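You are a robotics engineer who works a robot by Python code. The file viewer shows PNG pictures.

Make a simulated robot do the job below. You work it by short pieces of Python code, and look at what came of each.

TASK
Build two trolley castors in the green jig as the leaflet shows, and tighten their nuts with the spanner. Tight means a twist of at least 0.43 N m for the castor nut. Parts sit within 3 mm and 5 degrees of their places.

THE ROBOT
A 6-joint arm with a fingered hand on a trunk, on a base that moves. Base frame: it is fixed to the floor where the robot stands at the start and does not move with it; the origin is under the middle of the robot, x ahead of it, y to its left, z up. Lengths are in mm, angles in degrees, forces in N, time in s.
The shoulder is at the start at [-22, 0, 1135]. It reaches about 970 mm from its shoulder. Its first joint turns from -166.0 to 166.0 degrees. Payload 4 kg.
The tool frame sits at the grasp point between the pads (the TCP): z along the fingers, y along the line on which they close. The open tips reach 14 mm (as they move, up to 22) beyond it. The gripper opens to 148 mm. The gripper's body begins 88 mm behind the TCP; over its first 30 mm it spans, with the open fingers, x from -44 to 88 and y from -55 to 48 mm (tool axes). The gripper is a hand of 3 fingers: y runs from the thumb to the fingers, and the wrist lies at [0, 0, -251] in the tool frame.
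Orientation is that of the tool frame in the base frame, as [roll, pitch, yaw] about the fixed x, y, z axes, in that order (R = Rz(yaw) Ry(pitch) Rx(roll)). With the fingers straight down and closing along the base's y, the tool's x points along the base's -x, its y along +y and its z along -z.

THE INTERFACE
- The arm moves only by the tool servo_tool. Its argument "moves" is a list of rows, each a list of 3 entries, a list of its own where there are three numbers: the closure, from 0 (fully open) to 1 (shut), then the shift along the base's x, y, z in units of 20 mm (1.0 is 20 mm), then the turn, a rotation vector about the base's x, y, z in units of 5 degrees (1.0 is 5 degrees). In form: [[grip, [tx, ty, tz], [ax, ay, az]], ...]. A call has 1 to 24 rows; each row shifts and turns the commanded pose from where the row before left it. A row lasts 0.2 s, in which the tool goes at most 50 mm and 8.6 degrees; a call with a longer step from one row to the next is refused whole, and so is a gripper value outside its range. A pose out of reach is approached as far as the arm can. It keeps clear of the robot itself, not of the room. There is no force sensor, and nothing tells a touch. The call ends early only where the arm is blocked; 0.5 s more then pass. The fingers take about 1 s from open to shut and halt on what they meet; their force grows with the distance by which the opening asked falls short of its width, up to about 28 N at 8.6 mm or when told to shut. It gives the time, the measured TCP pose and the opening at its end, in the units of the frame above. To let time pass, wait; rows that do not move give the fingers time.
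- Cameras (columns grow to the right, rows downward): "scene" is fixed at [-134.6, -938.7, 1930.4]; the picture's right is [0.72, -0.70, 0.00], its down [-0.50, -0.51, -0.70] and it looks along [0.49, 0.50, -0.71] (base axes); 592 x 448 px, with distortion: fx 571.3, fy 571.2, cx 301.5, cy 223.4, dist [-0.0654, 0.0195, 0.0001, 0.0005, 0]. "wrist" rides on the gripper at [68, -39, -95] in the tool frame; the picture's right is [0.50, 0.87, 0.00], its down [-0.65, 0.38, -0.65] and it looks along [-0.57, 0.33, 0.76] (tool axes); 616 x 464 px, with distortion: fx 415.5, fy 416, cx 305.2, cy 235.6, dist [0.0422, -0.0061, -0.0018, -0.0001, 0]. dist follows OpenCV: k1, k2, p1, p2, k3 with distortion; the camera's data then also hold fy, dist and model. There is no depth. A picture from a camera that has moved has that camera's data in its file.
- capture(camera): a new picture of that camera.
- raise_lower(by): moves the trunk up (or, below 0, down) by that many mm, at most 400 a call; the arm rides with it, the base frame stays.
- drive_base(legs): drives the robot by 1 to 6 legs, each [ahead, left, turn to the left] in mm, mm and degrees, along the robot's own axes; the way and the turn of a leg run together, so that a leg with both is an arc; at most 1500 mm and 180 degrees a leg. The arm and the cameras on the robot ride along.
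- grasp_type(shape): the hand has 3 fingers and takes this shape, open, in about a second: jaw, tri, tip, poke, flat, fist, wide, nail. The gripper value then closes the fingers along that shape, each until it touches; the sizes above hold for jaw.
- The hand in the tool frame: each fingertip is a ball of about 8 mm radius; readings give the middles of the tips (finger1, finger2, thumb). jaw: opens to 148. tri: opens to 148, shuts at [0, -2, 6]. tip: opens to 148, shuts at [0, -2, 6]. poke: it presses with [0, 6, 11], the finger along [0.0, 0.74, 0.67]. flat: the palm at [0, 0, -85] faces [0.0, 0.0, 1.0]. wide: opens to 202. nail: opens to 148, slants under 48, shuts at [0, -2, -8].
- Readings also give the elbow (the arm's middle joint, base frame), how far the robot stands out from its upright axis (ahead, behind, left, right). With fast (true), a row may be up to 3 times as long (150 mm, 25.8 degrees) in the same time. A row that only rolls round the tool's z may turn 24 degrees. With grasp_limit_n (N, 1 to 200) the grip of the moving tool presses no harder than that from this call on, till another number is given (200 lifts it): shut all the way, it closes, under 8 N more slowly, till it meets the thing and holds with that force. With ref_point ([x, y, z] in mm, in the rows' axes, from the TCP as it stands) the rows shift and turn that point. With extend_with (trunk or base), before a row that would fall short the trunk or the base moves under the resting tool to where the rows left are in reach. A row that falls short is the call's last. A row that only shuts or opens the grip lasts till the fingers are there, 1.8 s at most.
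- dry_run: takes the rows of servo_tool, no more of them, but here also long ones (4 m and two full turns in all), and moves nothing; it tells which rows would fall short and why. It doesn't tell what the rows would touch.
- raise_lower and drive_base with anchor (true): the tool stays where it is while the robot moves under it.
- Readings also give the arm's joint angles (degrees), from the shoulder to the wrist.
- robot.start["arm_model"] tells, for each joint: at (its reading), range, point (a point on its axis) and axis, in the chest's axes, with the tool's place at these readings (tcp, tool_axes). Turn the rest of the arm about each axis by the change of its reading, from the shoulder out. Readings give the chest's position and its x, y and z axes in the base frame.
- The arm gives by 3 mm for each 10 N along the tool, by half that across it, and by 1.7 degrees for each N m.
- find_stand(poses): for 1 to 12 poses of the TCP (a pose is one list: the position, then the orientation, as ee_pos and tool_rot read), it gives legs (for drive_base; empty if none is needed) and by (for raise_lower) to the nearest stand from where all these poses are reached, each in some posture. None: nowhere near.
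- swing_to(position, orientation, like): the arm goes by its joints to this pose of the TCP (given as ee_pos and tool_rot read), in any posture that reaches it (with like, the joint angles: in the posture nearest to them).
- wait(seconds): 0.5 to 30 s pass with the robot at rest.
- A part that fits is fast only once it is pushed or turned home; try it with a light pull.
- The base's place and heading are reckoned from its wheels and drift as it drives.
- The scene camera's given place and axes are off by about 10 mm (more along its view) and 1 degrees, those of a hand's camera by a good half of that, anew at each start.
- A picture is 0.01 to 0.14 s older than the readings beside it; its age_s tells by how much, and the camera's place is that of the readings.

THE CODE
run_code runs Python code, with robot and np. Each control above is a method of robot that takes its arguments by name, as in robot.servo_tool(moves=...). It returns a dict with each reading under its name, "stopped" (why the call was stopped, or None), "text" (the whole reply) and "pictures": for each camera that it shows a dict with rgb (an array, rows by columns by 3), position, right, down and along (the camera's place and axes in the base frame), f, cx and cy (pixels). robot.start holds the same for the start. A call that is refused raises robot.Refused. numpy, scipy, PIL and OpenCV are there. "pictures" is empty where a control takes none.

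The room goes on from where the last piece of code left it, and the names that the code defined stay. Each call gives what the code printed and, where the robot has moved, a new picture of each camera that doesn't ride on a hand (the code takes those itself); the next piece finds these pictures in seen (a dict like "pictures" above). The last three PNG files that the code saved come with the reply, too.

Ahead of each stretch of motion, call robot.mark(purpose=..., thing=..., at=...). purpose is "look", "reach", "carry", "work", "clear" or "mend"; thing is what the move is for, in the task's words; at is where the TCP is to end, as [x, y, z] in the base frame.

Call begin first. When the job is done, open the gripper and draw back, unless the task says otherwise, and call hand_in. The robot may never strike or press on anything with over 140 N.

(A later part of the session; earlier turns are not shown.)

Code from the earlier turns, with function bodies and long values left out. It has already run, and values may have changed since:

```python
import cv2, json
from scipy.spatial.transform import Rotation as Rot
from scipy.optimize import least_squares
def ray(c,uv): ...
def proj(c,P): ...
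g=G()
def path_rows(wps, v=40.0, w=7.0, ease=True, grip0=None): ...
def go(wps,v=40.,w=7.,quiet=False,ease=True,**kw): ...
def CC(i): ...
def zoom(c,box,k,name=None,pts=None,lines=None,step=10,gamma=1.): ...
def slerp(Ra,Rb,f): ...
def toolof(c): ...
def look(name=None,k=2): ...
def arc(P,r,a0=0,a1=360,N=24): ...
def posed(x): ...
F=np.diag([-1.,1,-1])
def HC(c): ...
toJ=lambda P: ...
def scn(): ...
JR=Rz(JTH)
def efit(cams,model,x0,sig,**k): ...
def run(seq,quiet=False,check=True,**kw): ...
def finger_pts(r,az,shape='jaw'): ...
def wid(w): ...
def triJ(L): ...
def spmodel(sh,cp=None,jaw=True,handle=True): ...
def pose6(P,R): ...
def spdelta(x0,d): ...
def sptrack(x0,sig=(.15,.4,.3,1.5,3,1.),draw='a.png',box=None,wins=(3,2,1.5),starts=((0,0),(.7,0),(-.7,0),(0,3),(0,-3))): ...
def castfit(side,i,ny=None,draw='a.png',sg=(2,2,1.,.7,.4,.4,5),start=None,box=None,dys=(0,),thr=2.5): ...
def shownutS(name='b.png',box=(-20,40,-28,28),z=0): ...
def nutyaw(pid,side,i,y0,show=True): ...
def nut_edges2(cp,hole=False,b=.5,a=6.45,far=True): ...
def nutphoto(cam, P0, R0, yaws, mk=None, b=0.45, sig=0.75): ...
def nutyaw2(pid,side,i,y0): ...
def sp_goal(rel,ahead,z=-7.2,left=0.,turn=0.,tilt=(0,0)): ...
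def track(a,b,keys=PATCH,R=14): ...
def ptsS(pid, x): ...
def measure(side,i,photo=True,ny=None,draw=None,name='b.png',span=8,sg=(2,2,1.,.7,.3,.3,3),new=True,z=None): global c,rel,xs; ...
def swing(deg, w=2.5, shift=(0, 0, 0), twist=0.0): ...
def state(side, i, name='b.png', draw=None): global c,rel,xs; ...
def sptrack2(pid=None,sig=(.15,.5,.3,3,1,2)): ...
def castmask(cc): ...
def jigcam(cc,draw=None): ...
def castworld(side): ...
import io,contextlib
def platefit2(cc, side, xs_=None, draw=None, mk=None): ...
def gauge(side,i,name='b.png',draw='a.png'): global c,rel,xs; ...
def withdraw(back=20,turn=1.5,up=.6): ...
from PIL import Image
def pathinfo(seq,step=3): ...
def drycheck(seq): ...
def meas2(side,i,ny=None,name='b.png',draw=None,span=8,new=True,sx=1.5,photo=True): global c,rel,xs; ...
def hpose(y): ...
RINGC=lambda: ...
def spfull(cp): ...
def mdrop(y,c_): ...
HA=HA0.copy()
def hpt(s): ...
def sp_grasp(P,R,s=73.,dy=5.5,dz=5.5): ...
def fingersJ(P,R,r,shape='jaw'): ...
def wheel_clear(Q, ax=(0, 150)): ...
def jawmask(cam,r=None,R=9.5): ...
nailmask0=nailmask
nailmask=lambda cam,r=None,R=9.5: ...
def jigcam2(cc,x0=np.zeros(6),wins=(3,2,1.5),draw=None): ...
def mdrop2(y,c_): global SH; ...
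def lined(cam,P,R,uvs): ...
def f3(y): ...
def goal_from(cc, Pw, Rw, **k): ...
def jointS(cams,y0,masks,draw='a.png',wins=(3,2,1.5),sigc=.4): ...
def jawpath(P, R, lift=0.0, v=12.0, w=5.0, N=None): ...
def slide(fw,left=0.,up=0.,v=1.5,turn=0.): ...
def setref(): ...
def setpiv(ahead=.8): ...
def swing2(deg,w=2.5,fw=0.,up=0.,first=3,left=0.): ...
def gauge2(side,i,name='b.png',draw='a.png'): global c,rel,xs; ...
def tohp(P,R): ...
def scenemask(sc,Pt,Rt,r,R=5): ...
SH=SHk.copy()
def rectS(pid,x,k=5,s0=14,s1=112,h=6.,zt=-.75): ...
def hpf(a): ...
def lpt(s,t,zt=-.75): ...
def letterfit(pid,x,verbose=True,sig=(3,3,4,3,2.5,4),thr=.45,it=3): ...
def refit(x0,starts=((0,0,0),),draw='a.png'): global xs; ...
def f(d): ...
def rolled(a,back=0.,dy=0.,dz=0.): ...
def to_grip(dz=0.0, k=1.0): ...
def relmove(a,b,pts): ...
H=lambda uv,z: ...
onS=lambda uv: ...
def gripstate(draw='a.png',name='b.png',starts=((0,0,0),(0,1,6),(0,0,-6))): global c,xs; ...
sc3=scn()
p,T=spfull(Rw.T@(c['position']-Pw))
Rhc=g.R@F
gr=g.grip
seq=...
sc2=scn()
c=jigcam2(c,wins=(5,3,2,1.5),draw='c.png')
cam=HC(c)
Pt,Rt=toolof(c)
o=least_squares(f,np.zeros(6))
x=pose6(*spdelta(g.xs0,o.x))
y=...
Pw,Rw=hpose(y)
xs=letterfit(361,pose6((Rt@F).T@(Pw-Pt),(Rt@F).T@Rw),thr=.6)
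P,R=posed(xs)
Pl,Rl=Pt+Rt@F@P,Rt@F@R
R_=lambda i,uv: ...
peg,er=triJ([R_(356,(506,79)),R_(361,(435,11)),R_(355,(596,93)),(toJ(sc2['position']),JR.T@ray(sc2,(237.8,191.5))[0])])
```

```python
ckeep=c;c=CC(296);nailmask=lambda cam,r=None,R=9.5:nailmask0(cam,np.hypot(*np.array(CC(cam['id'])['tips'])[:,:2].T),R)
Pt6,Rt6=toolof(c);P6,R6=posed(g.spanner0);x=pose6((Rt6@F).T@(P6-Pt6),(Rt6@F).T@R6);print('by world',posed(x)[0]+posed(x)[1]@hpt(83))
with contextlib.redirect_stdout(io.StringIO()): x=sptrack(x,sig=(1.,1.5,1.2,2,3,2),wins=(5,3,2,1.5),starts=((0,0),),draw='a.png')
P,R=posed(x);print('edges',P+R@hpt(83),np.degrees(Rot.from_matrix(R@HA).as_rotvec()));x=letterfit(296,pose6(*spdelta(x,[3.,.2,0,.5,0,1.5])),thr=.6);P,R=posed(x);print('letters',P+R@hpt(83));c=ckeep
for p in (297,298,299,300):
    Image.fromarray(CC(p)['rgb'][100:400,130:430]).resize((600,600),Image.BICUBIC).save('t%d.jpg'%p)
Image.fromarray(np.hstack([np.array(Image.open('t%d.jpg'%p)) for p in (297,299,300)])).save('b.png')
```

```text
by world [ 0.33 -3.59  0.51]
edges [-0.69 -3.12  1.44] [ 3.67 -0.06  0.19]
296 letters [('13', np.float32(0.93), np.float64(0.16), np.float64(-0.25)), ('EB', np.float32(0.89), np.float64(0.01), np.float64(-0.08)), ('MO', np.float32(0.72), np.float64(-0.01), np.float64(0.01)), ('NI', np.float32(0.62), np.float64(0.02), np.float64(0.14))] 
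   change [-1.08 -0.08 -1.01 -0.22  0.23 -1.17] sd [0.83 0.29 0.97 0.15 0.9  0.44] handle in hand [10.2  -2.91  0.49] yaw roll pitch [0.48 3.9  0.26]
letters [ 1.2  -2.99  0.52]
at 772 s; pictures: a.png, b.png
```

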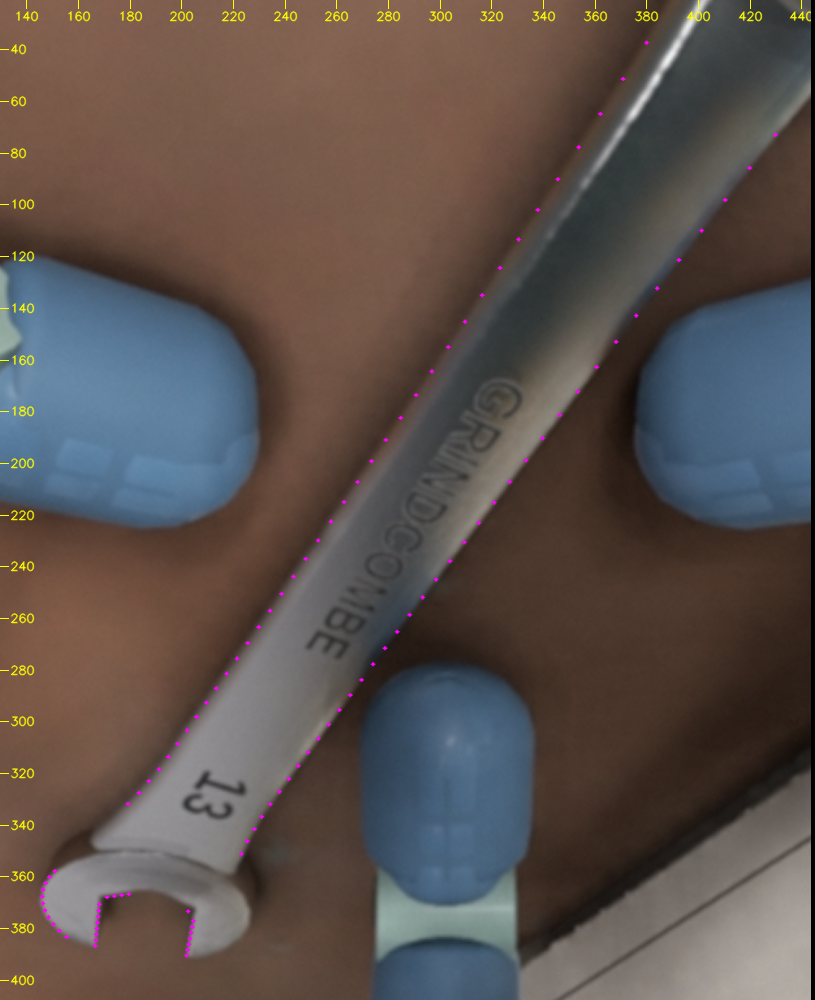

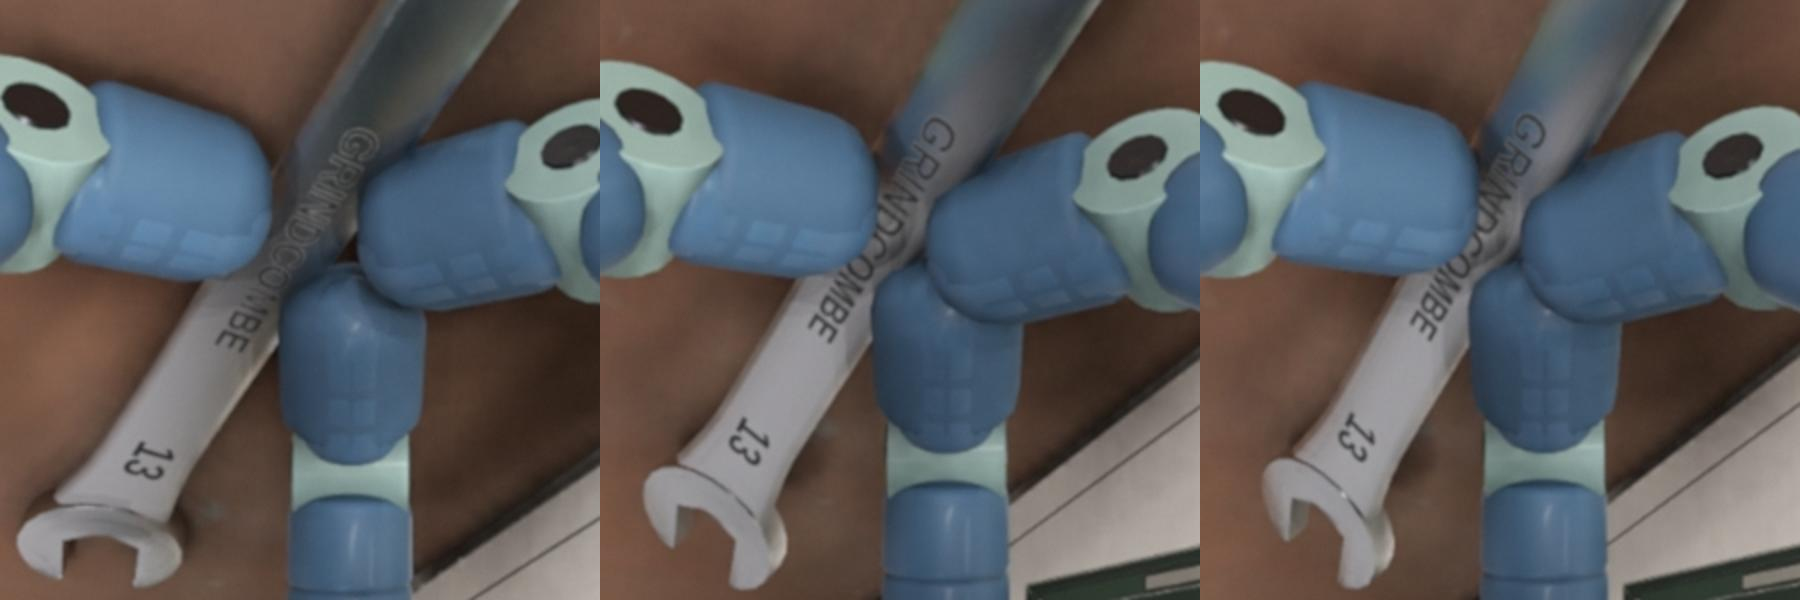

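```python
Pw=.5*(Pw+Pl);g.dropfit=(Pw,Rw)
P,R=goal_from(c,Pw,Rw,s=72,dy=7.3,dz=-5.0);nrm=Rw[:,2];print(P-g.P)
robot.mark(purpose='reach',thing='spanner',at=[float(v) for v in P])
q=robot.grasp_type(shape='nail');g.grip=0.;g.last=q;print(q['shape'],q['width'],q['stopped'])
H=P+13*nrm;seq=path_rows([(g.P+.45*(H-g.P),slerp(g.R,R,.6),wid(50)),(H,R,wid(36))],v=8,w=3)
q=run(seq+[seq[-1]])
c=look('b.png');Pt,Rt=toolof(c);xs=pose6((Rt@F).T@(Pw-Pt),(Rt@F).T@Rw);refit(xs,[(0,0,0),(2,0,0),(-2,0,0)])
```

```text
[ 10.04 -16.95 -66.9 ]
nail 139.0 None
t 775.7 pos [541.9, 9.6, 898.5] psi -84.9 err [-1.53 -0.72 -0.41] [-0.09 -0.51 -0.11] w 42.8 stop None q [-50.8, 24.0, 0.0, 131.3, -36.9, 37.3, 57.7]
pic 362 tcp [544.06   9.   896.66] off [ 0.64 -1.32 -2.25] rot [ 0.06 -0.51 -0.1 ] tips [25.63 25.47 31.9 ] [-7.8 -8.  -5.9]
362 letters [('13', np.float32(0.89), np.float64(-0.65), np.float64(0.25)), ('NI', np.float32(0.66), np.float64(2.34), np.float64(-0.24)), ('RG', np.float32(0.51), np.float64(2.64), np.float64(-0.35))] 
   change [-6.15 -2.77  6.19  0.92 -0.03  1.49] sd [0.54 0.38 1.15 0.28 0.77 0.63] handle in hand [-11.57  -8.61   1.72] yaw roll pitch [ 0.75 -1.28  2.35]
world: handle [-58.82 256.15  26.31] ring [-92.01 319.53   5.17] jaw [-23.55 194.11  50.23] tips [[22.2, 12.8, -7.8], [-21.9, 13.0, -8.0], [-0.1, -31.9, -5.9]]
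at 776 s; pictures: scene, b.png, a.png
```

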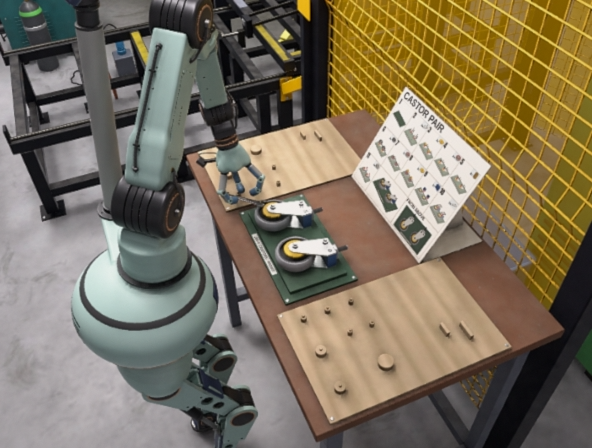

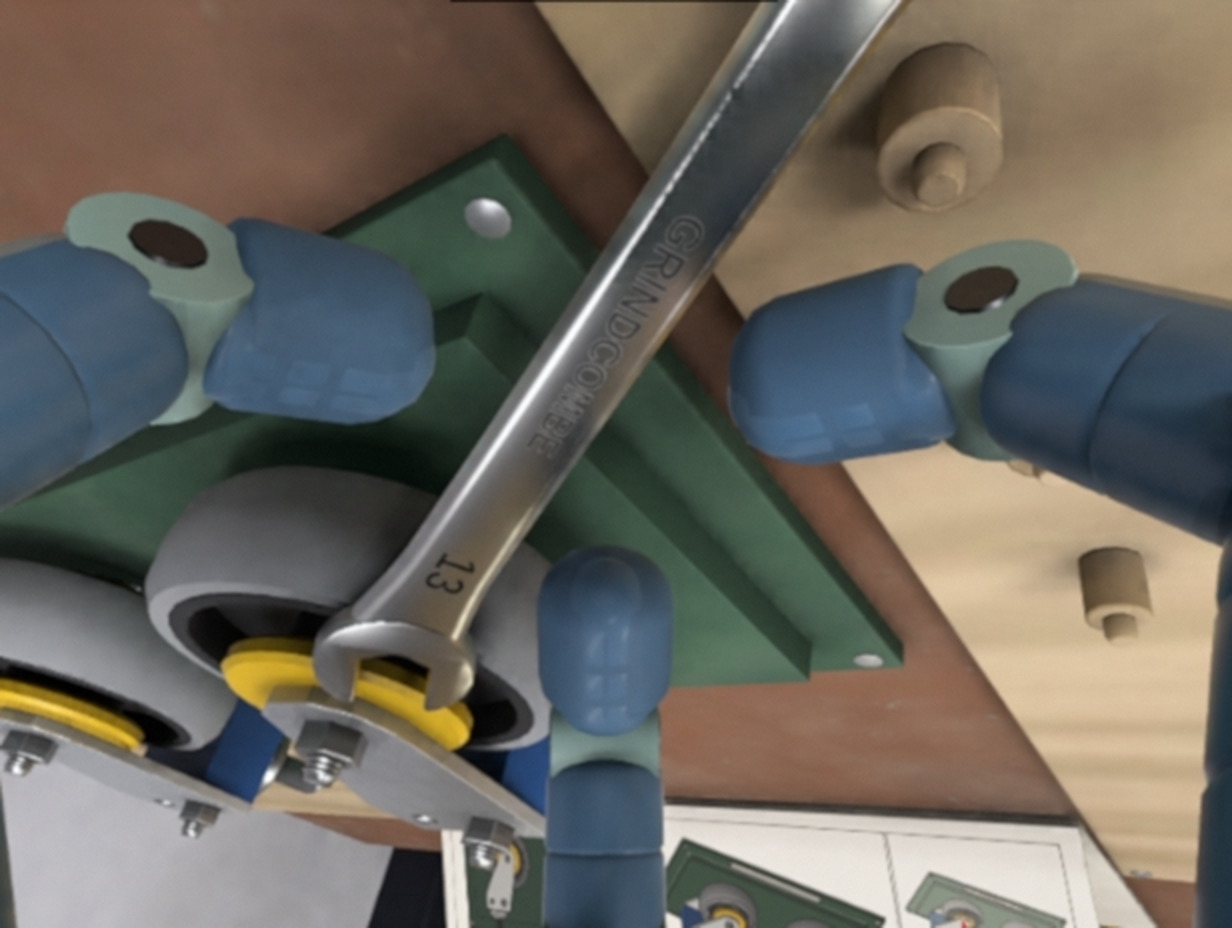

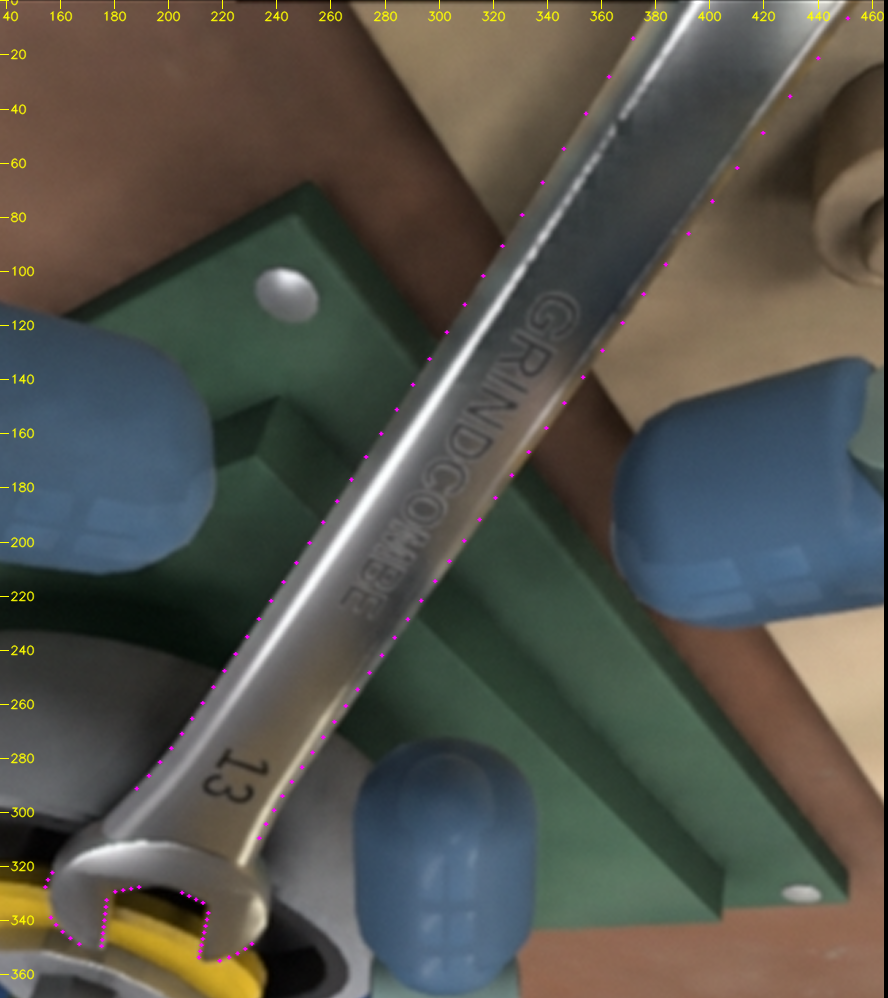

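```python
import inspect
c=look('b.png')
```

```text
pic 363 tcp [544.07   9.   896.67] off [ 0.64 -1.32 -2.25] rot [ 0.06 -0.5  -0.1 ] tips [25.63 25.47 31.9 ] [-7.8 -8.  -5.9]
at 776 s; pictures: b.png
```

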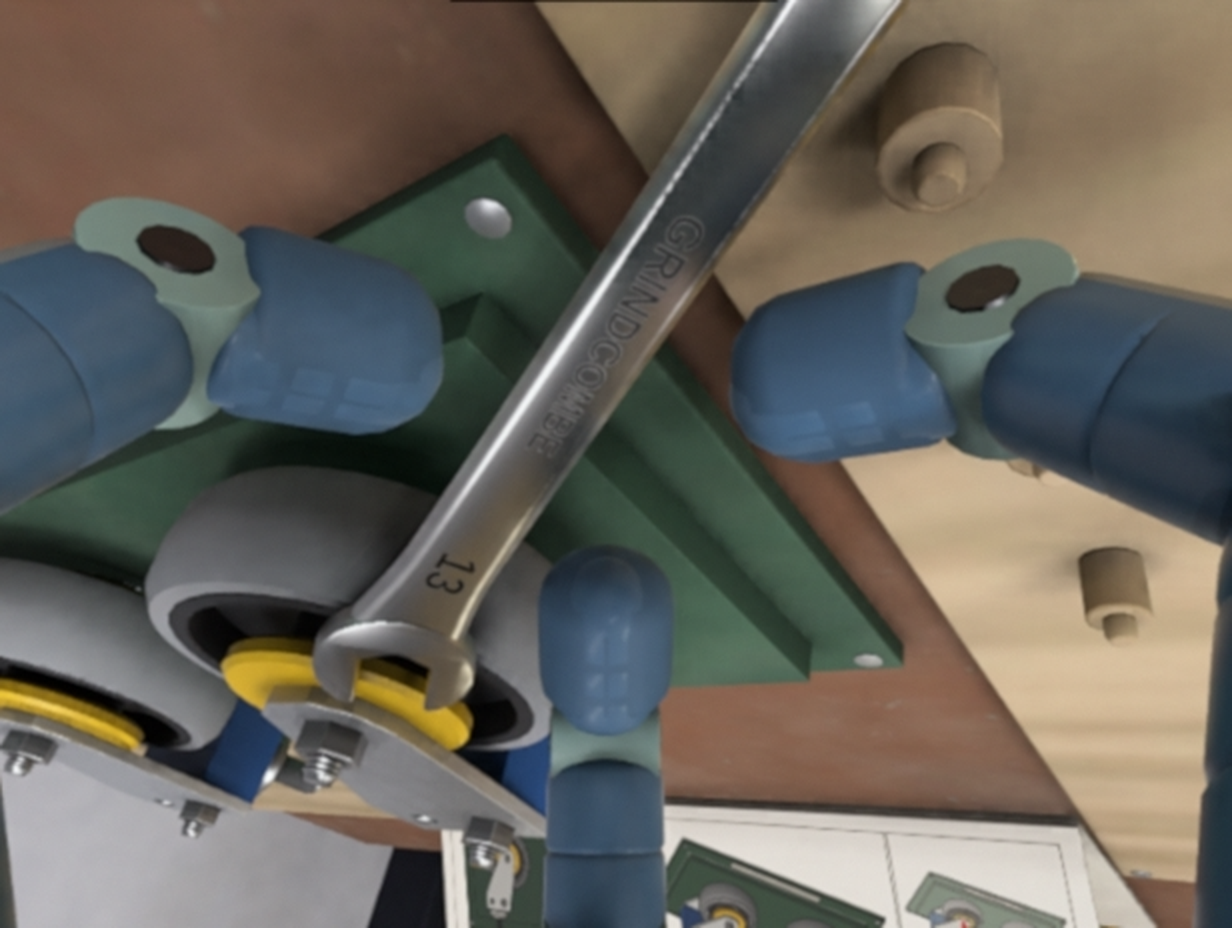

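```python
Pgr,Rgr=P.copy(),R.copy()
Pw,Rw=g.dropfit;Pt,Rt=toolof(c);Rh=Rt@F
x0=pose6(Rh.T@(Pw-Pt),Rh.T@Rw);Ps,Rs=posed(x0);print('from dropfit: handle',Ps+Rs@hpt(74),np.degrees(Rot.from_matrix(Rs@HA).as_rotvec())[[2,0,1]])
x=sptrack(x0,sig=(1,1,1,1,2,1),wins=(4,3,2,1.5),starts=((0,0),),draw='a.png');Ps,Rs=posed(x);print('edges: handle',Ps+Rs@hpt(74),np.degrees(Rot.from_matrix(Rs@HA).as_rotvec())[[2,0,1]])
xs=x
```

```text
from dropfit: handle [-2.26 -5.55 -7.15] [ 0.03 -0.47  0.07]
spanner vs first hold: shift [-1.15  0.12 60.32] yaw roll pitch [-0.2  -0.97  1.05] score 625
edges: handle [-4.91 -5.89 -4.98] [-0.17 -1.17  0.93]
at 776 s; pictures: a.png
```

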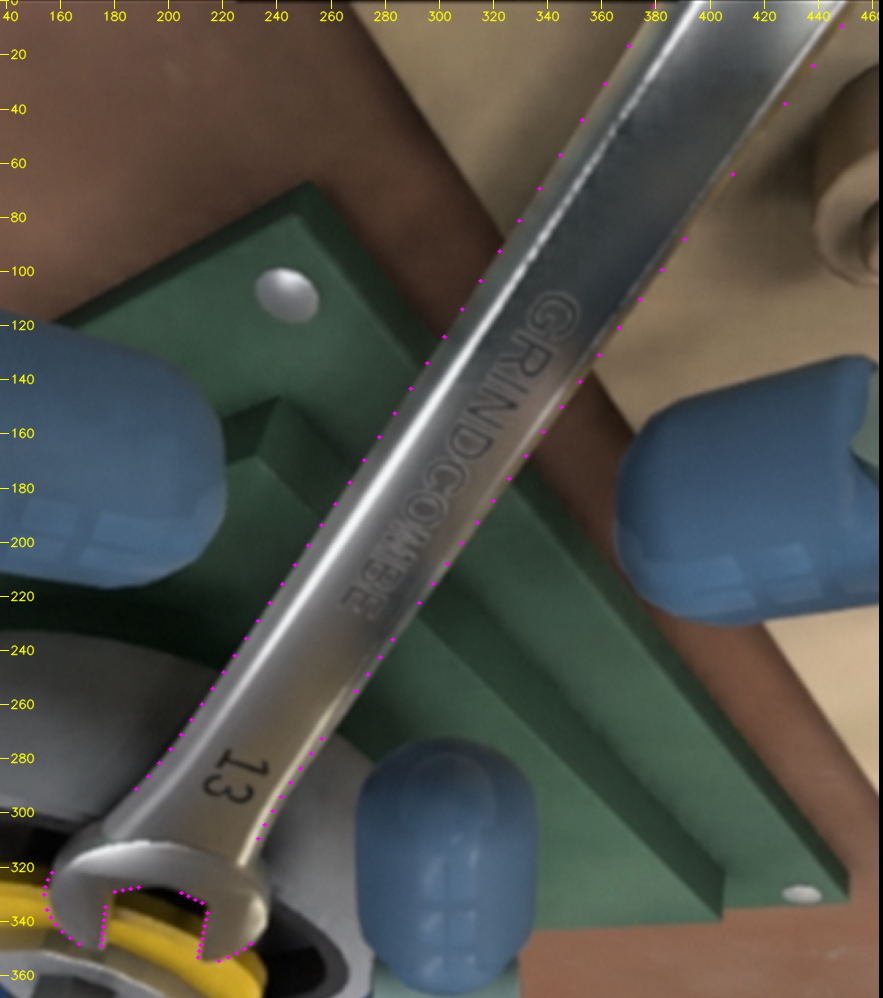

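```python
x1=pose6(*spdelta(xs,[3.,.2,0,.5,0,1.5]));xl=letterfit(c['id'],x1,thr=.6,sig=(2,2,2,2,2.5,2))
x2=letterfit(c['id'],x0,thr=.5,sig=(2,2,2,2,2.5,2))
c2=jigcam2(c,draw='a.png');Pt2,Rt2=toolof(c2);Rh=Rt2@F
x3=pose6(Rh.T@(Pw-Pt2),Rh.T@Rw);Ps,Rs=posed(x3);print('dropfit+jig: handle',Ps+Rs@hpt(74),np.degrees(Rot.from_matrix(Rs@HA).as_rotvec())[[2,0,1]])
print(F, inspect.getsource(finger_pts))
```

```text
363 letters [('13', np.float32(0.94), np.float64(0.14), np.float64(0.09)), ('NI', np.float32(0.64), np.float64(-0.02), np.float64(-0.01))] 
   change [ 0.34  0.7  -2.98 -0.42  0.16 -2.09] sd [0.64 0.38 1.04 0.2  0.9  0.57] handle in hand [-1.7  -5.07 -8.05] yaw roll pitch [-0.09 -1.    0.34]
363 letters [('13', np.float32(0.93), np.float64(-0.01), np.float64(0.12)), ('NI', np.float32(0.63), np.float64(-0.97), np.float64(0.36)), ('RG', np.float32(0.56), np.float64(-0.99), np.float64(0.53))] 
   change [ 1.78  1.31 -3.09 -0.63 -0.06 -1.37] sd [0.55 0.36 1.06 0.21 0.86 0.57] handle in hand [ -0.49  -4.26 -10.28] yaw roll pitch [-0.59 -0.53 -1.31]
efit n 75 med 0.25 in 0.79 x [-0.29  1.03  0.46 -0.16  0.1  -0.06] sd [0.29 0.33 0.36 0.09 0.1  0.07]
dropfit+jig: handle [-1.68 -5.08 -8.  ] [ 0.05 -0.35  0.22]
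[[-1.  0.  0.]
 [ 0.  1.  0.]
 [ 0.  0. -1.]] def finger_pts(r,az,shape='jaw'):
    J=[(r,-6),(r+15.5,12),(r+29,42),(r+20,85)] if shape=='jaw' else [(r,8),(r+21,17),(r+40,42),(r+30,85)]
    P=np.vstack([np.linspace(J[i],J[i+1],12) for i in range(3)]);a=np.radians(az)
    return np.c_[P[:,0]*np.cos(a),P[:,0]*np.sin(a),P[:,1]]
at 776 s; pictures: a.png
```

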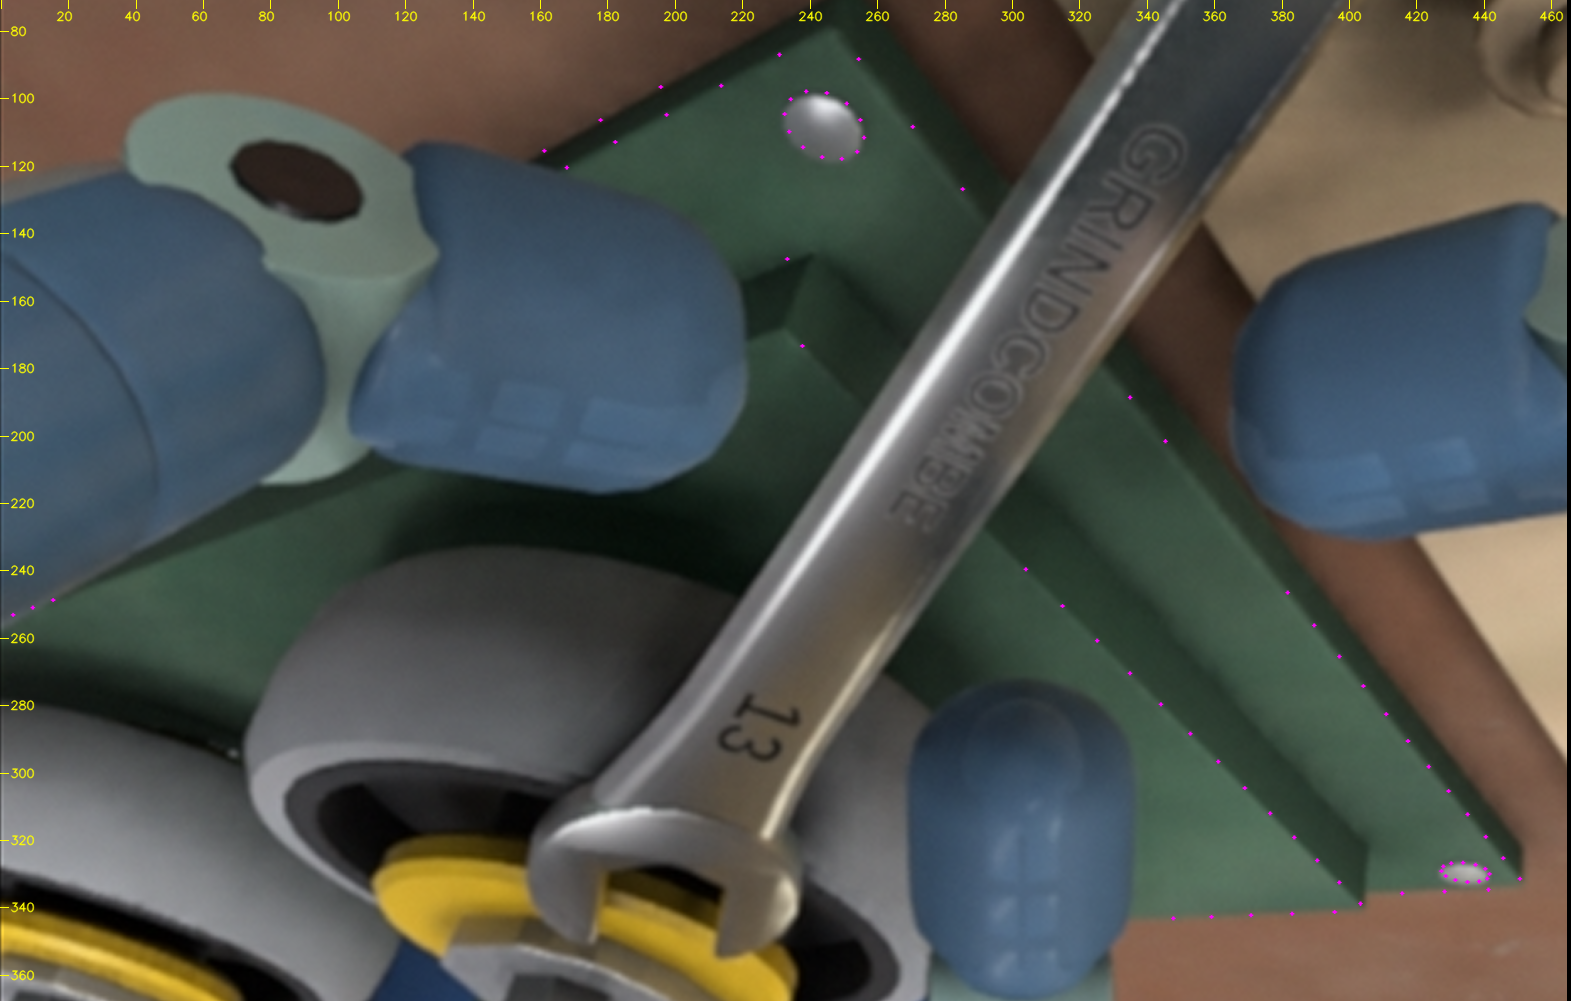

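```python
xs=xl.copy();Rh=g.R@F
Pg=g.P+Rh@[0,1.7,-13.]
peg=np.array([-49.6,295,6.1])
for k,Q in enumerate(fingersJ(Pg+g.off,g.R,[25.5,25.5,32],'nail')): print(k,'peg',np.linalg.norm(Q-peg,axis=1).min().round(1),'wheel',wheel_clear(Q).min().round(1),'low',Q[:,2].min().round(1))
robot.mark(purpose='mend',thing='spanner',at=[float(v) for v in Pg])
go([(Pg,g.R,g.grip)],v=5,quiet=True)
c=look('b.png')
xp=pose6(*spdelta(xs,[0,-1.7,13,0,0,0]))
x=sptrack(xp,sig=(1,1.5,1,1,2,1),wins=(5,3,2,1.5),starts=((0,0),),draw='a.png');Ps,Rs=posed(x);print('edges: handle',Ps+Rs@hpt(74),np.degrees(Rot.from_matrix(Rs@HA).as_rotvec())[[2,0,1]])
xs=letterfit(c['id'],pose6(*spdelta(x,[3.,.2,-1,.3,0,.7])),thr=.6,sig=(2,2,2,2,2.5,2))
c2=jigcam2(c);Pt2,Rt2=toolof(c2);Rh=Rt2@F
x3=pose6(Rh.T@(Pw-Pt2),Rh.T@Rw);Ps,Rs=posed(x3);print('dropfit+jig: handle',Ps+Rs@hpt(74),np.degrees(Rot.from_matrix(Rs@HA).as_rotvec())[[2,0,1]])
```

```text
0 peg 13.7 wheel 80.0 low 15.3
1 peg 69.0 wheel 30.2 low 29.5
2 peg 67.3 wheel 61.6 low 25.1
pic 364 tcp [546.7    3.95 882.7 ] off [ 1.97 -2.26 -3.84] rot [ 0.25 -0.03 -0.1 ] tips [25.59 25.47 25.6 ] [-8.4 -8.  -7.5]
spanner vs first hold: shift [ 0.92  0.02 69.11] yaw roll pitch [-0.99  0.22 -1.67] score 662
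edges: handle [-2.86 -5.94  3.77] [-0.96  0.03 -1.79]
364 letters [('13', np.float32(0.96), np.float64(-0.35), np.float64(0.26)), ('NI', np.float32(0.68), np.float64(0.01), np.float64(-0.03))] 
   change [-0.54  0.15  0.76 -0.14 -0.2   0.27] sd [0.64 0.39 1.08 0.22 0.75 0.54] handle in hand [-0.38 -5.64  3.63] yaw roll pitch [-0.8  -0.17 -0.82]
efit n 56 med 0.23 in 0.79 x [ 0.7  -0.14  0.61 -0.11  0.23 -0.08] sd [0.34 0.37 0.59 0.15 0.13 0.1 ]
dropfit+jig: handle [-3.33 -8.82  7.04] [-0.13  0.2  -0.08]
at 777 s; pictures: scene, b.png, a.png
```

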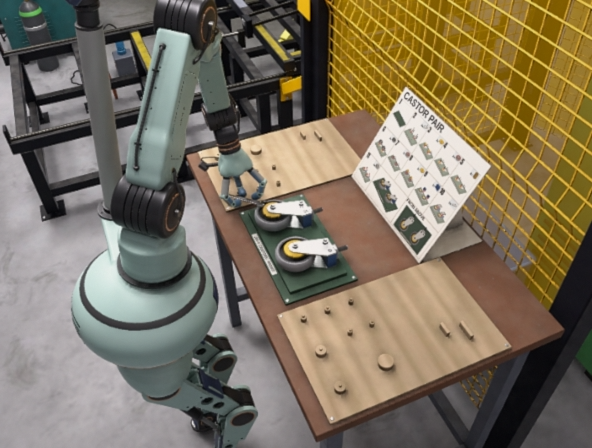

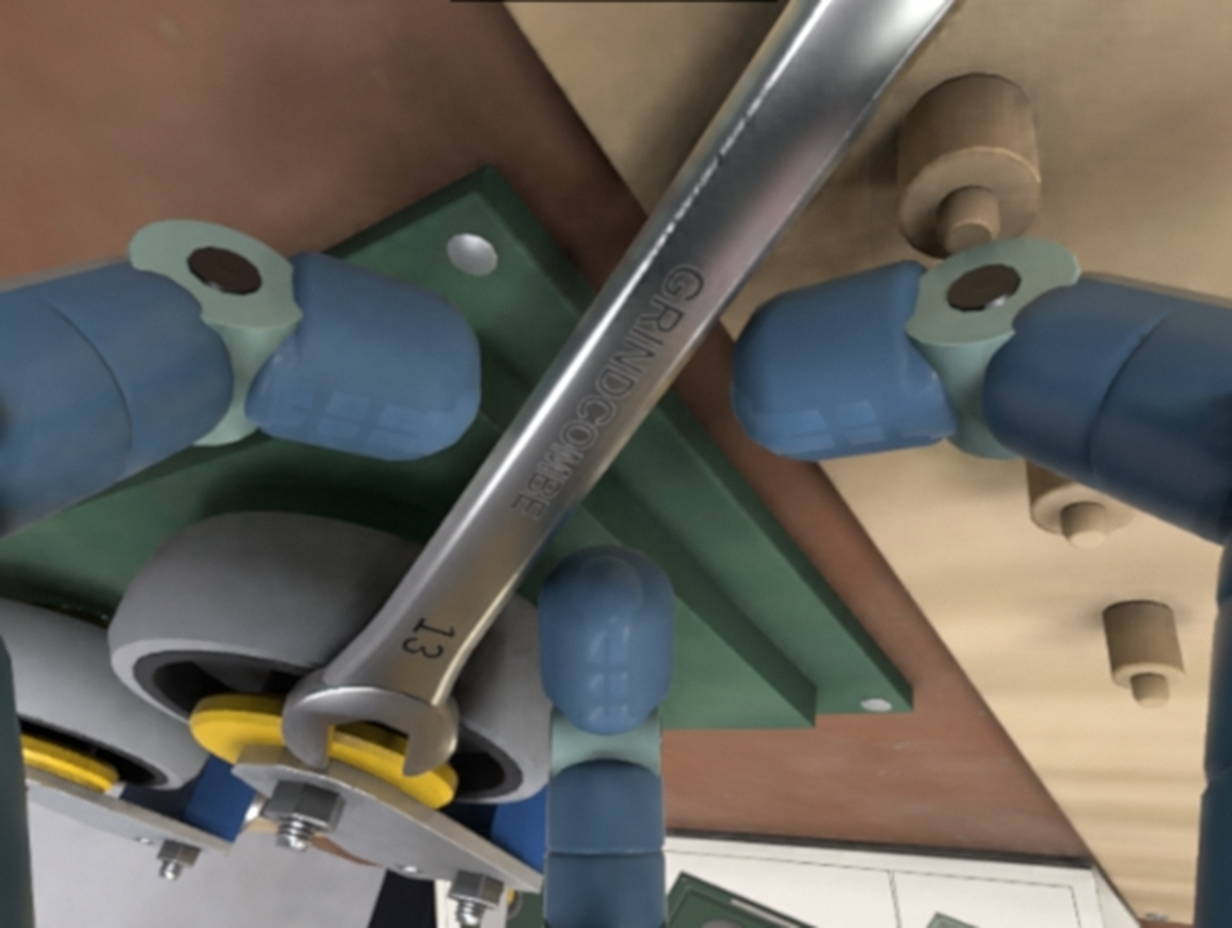

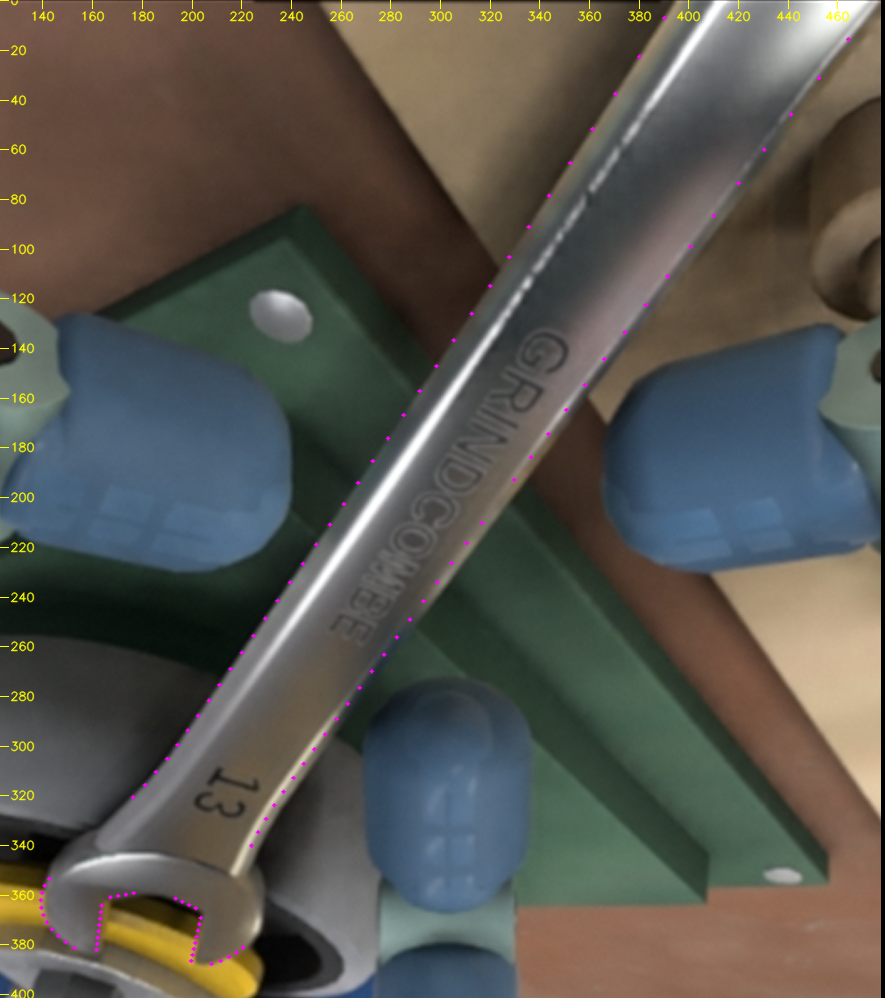

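```python
def drawsp(cc,Pw_,Rw_,k=2,col=(255,0,255),im=None):
    im=cv2.resize(cc['rgb'],None,fx=k,fy=k,interpolation=cv2.INTER_CUBIC) if im is None else im
    cp=Rw_.T@(cc['position']-Pw_);p,T=spmodel(SH,cp);uv=proj(cc,Pw_+p@Rw_.T)
    for u in uv: cv2.circle(im,(int((u[0]+.5)*k),int((u[1]+.5)*k)),2,col,-1)
    return im
c2=jigcam2(CC(364),draw='c.png')
from PIL import Image
Image.fromarray(drawsp(CC(364),Pw,Rw)).save('a.png');Image.fromarray(drawsp(CC(363),Pw,Rw)).save('b.png')
```

```text
efit n 56 med 0.23 in 0.79 x [ 0.7  -0.14  0.61 -0.11  0.23 -0.08] sd [0.34 0.37 0.59 0.15 0.13 0.1 ]
at 777 s; pictures: c.png, a.png, b.png
```

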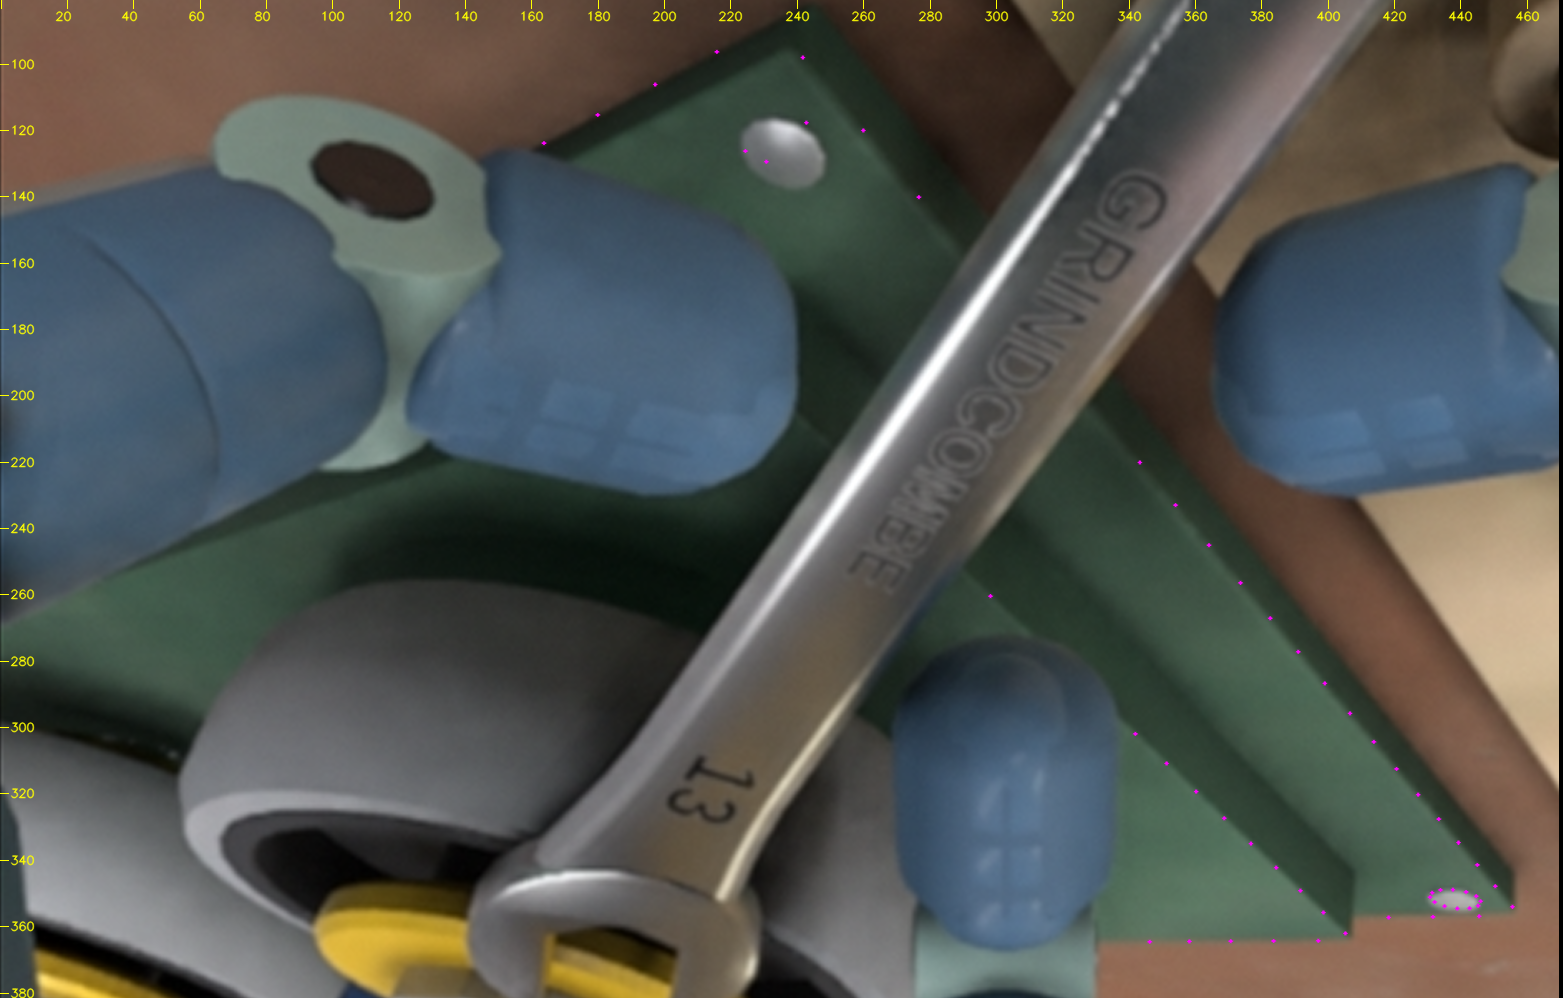

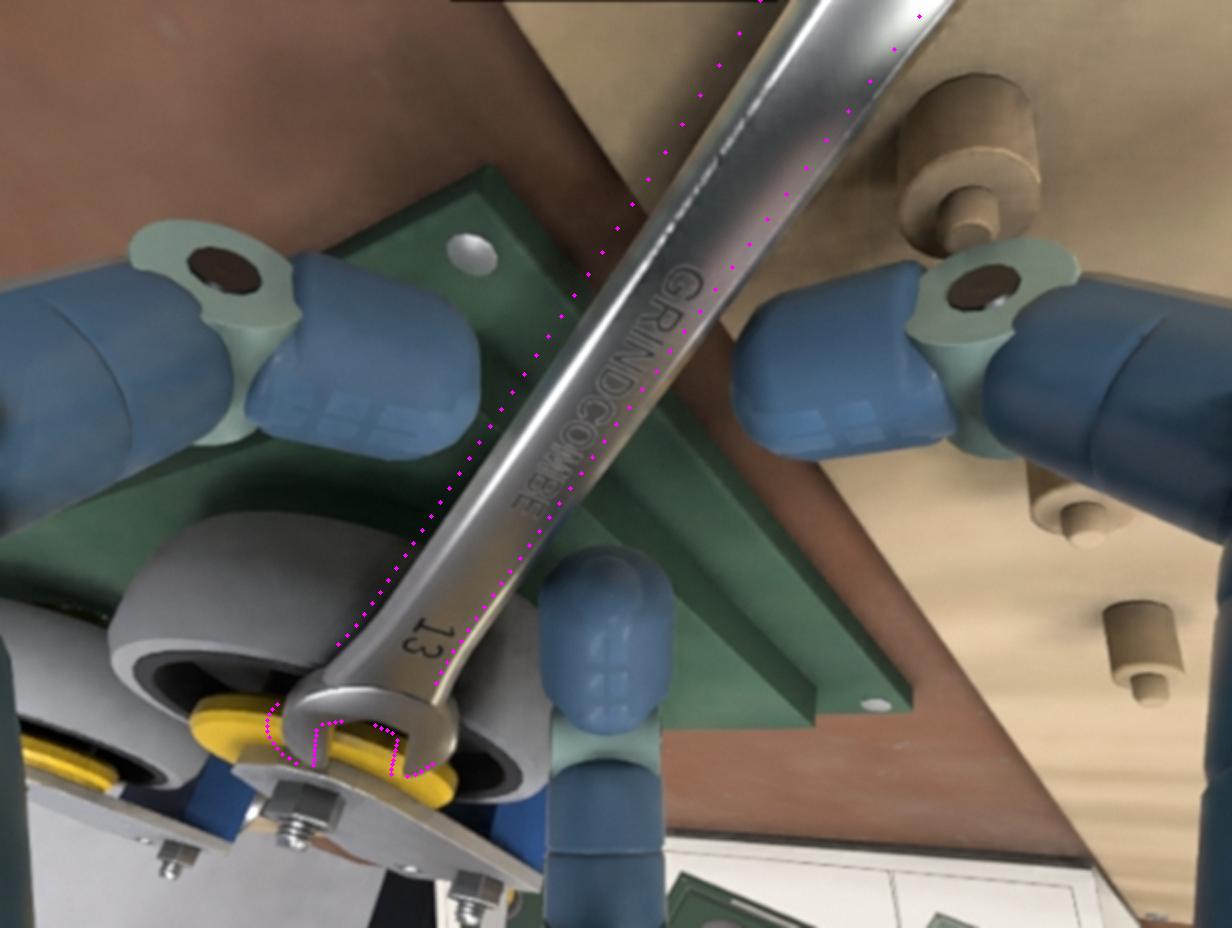

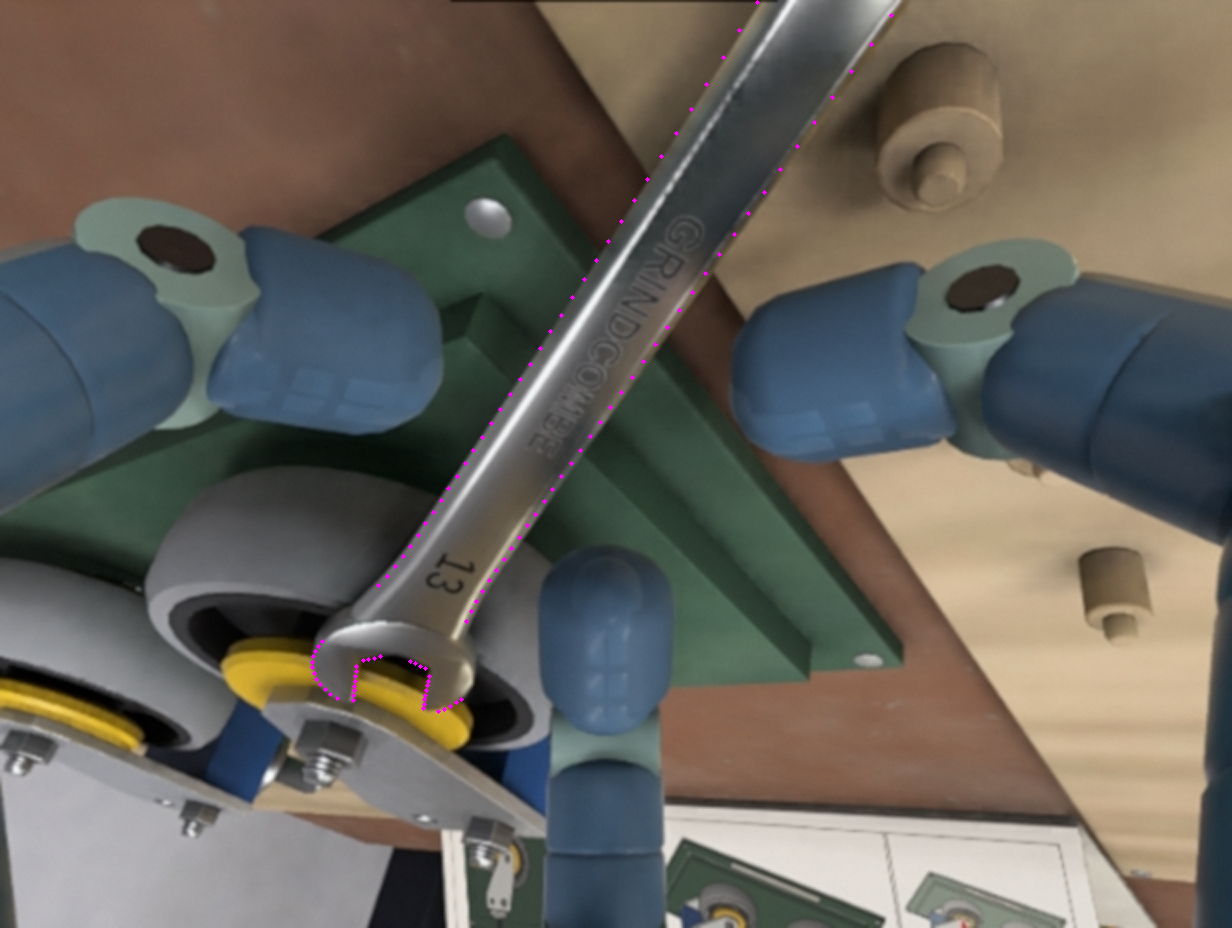

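```python
c=look()
xs=letterfit(c['id'],xs,thr=.6,sig=(2,2,2,2,2.5,2))
x=sptrack(xs,sig=(1,1.5,1,1,2,1),wins=(5,3,2,1.5),starts=((0,0),),draw=None);Ps,Rs=posed(x);print('edges: handle',Ps+Rs@hpt(74),np.degrees(Rot.from_matrix(Rs@HA).as_rotvec())[[2,0,1]])
c2=jigcam2(c,wins=(9,6,4,3,2,1.5),draw='c.png');Pt2,Rt2=toolof(c2);Rh=Rt2@F
x3=pose6(Rh.T@(Pw-Pt2),Rh.T@Rw);Ps,Rs=posed(x3);print('dropfit+jig: handle',Ps+Rs@hpt(74),np.degrees(Rot.from_matrix(Rs@HA).as_rotvec())[[2,0,1]])
Image.fromarray(drawsp(CC(c['id']),Pw,Rw)).save('a.png')
```

```text
pic 365 tcp [546.7    3.95 882.7 ] off [ 1.97 -2.26 -3.84] rot [ 0.25 -0.03 -0.1 ] tips [25.59 25.47 25.6 ] [-8.4 -8.  -7.5]
365 letters [('13', np.float32(0.97), np.float64(-0.2), np.float64(0.19)), ('NI', np.float32(0.67), np.float64(0.01), np.float64(-0.03))] 
   change [-0.32 -0.19  0.55  0.15 -0.02  0.22] sd [0.6  0.37 0.99 0.2  0.73 0.5 ] handle in hand [-0.71 -5.83  4.19] yaw roll pitch [-0.65 -0.18 -0.59]
spanner vs first hold: shift [ 1.    0.06 68.99] yaw roll pitch [-1.01  0.31 -1.73] score 652
edges: handle [-2.78 -5.91  3.65] [-0.98  0.11 -1.85]
efit n 67 med 0.28 in 0.79 x [-2.23  1.71  0.57 -0.19 -0.11 -0.06] sd [0.28 0.35 0.46 0.15 0.11 0.08]
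dropfit+jig: handle [-1.48 -6.41  6.32] [-0.04 -0.11  0.03]
at 777 s; pictures: c.png, a.png
```

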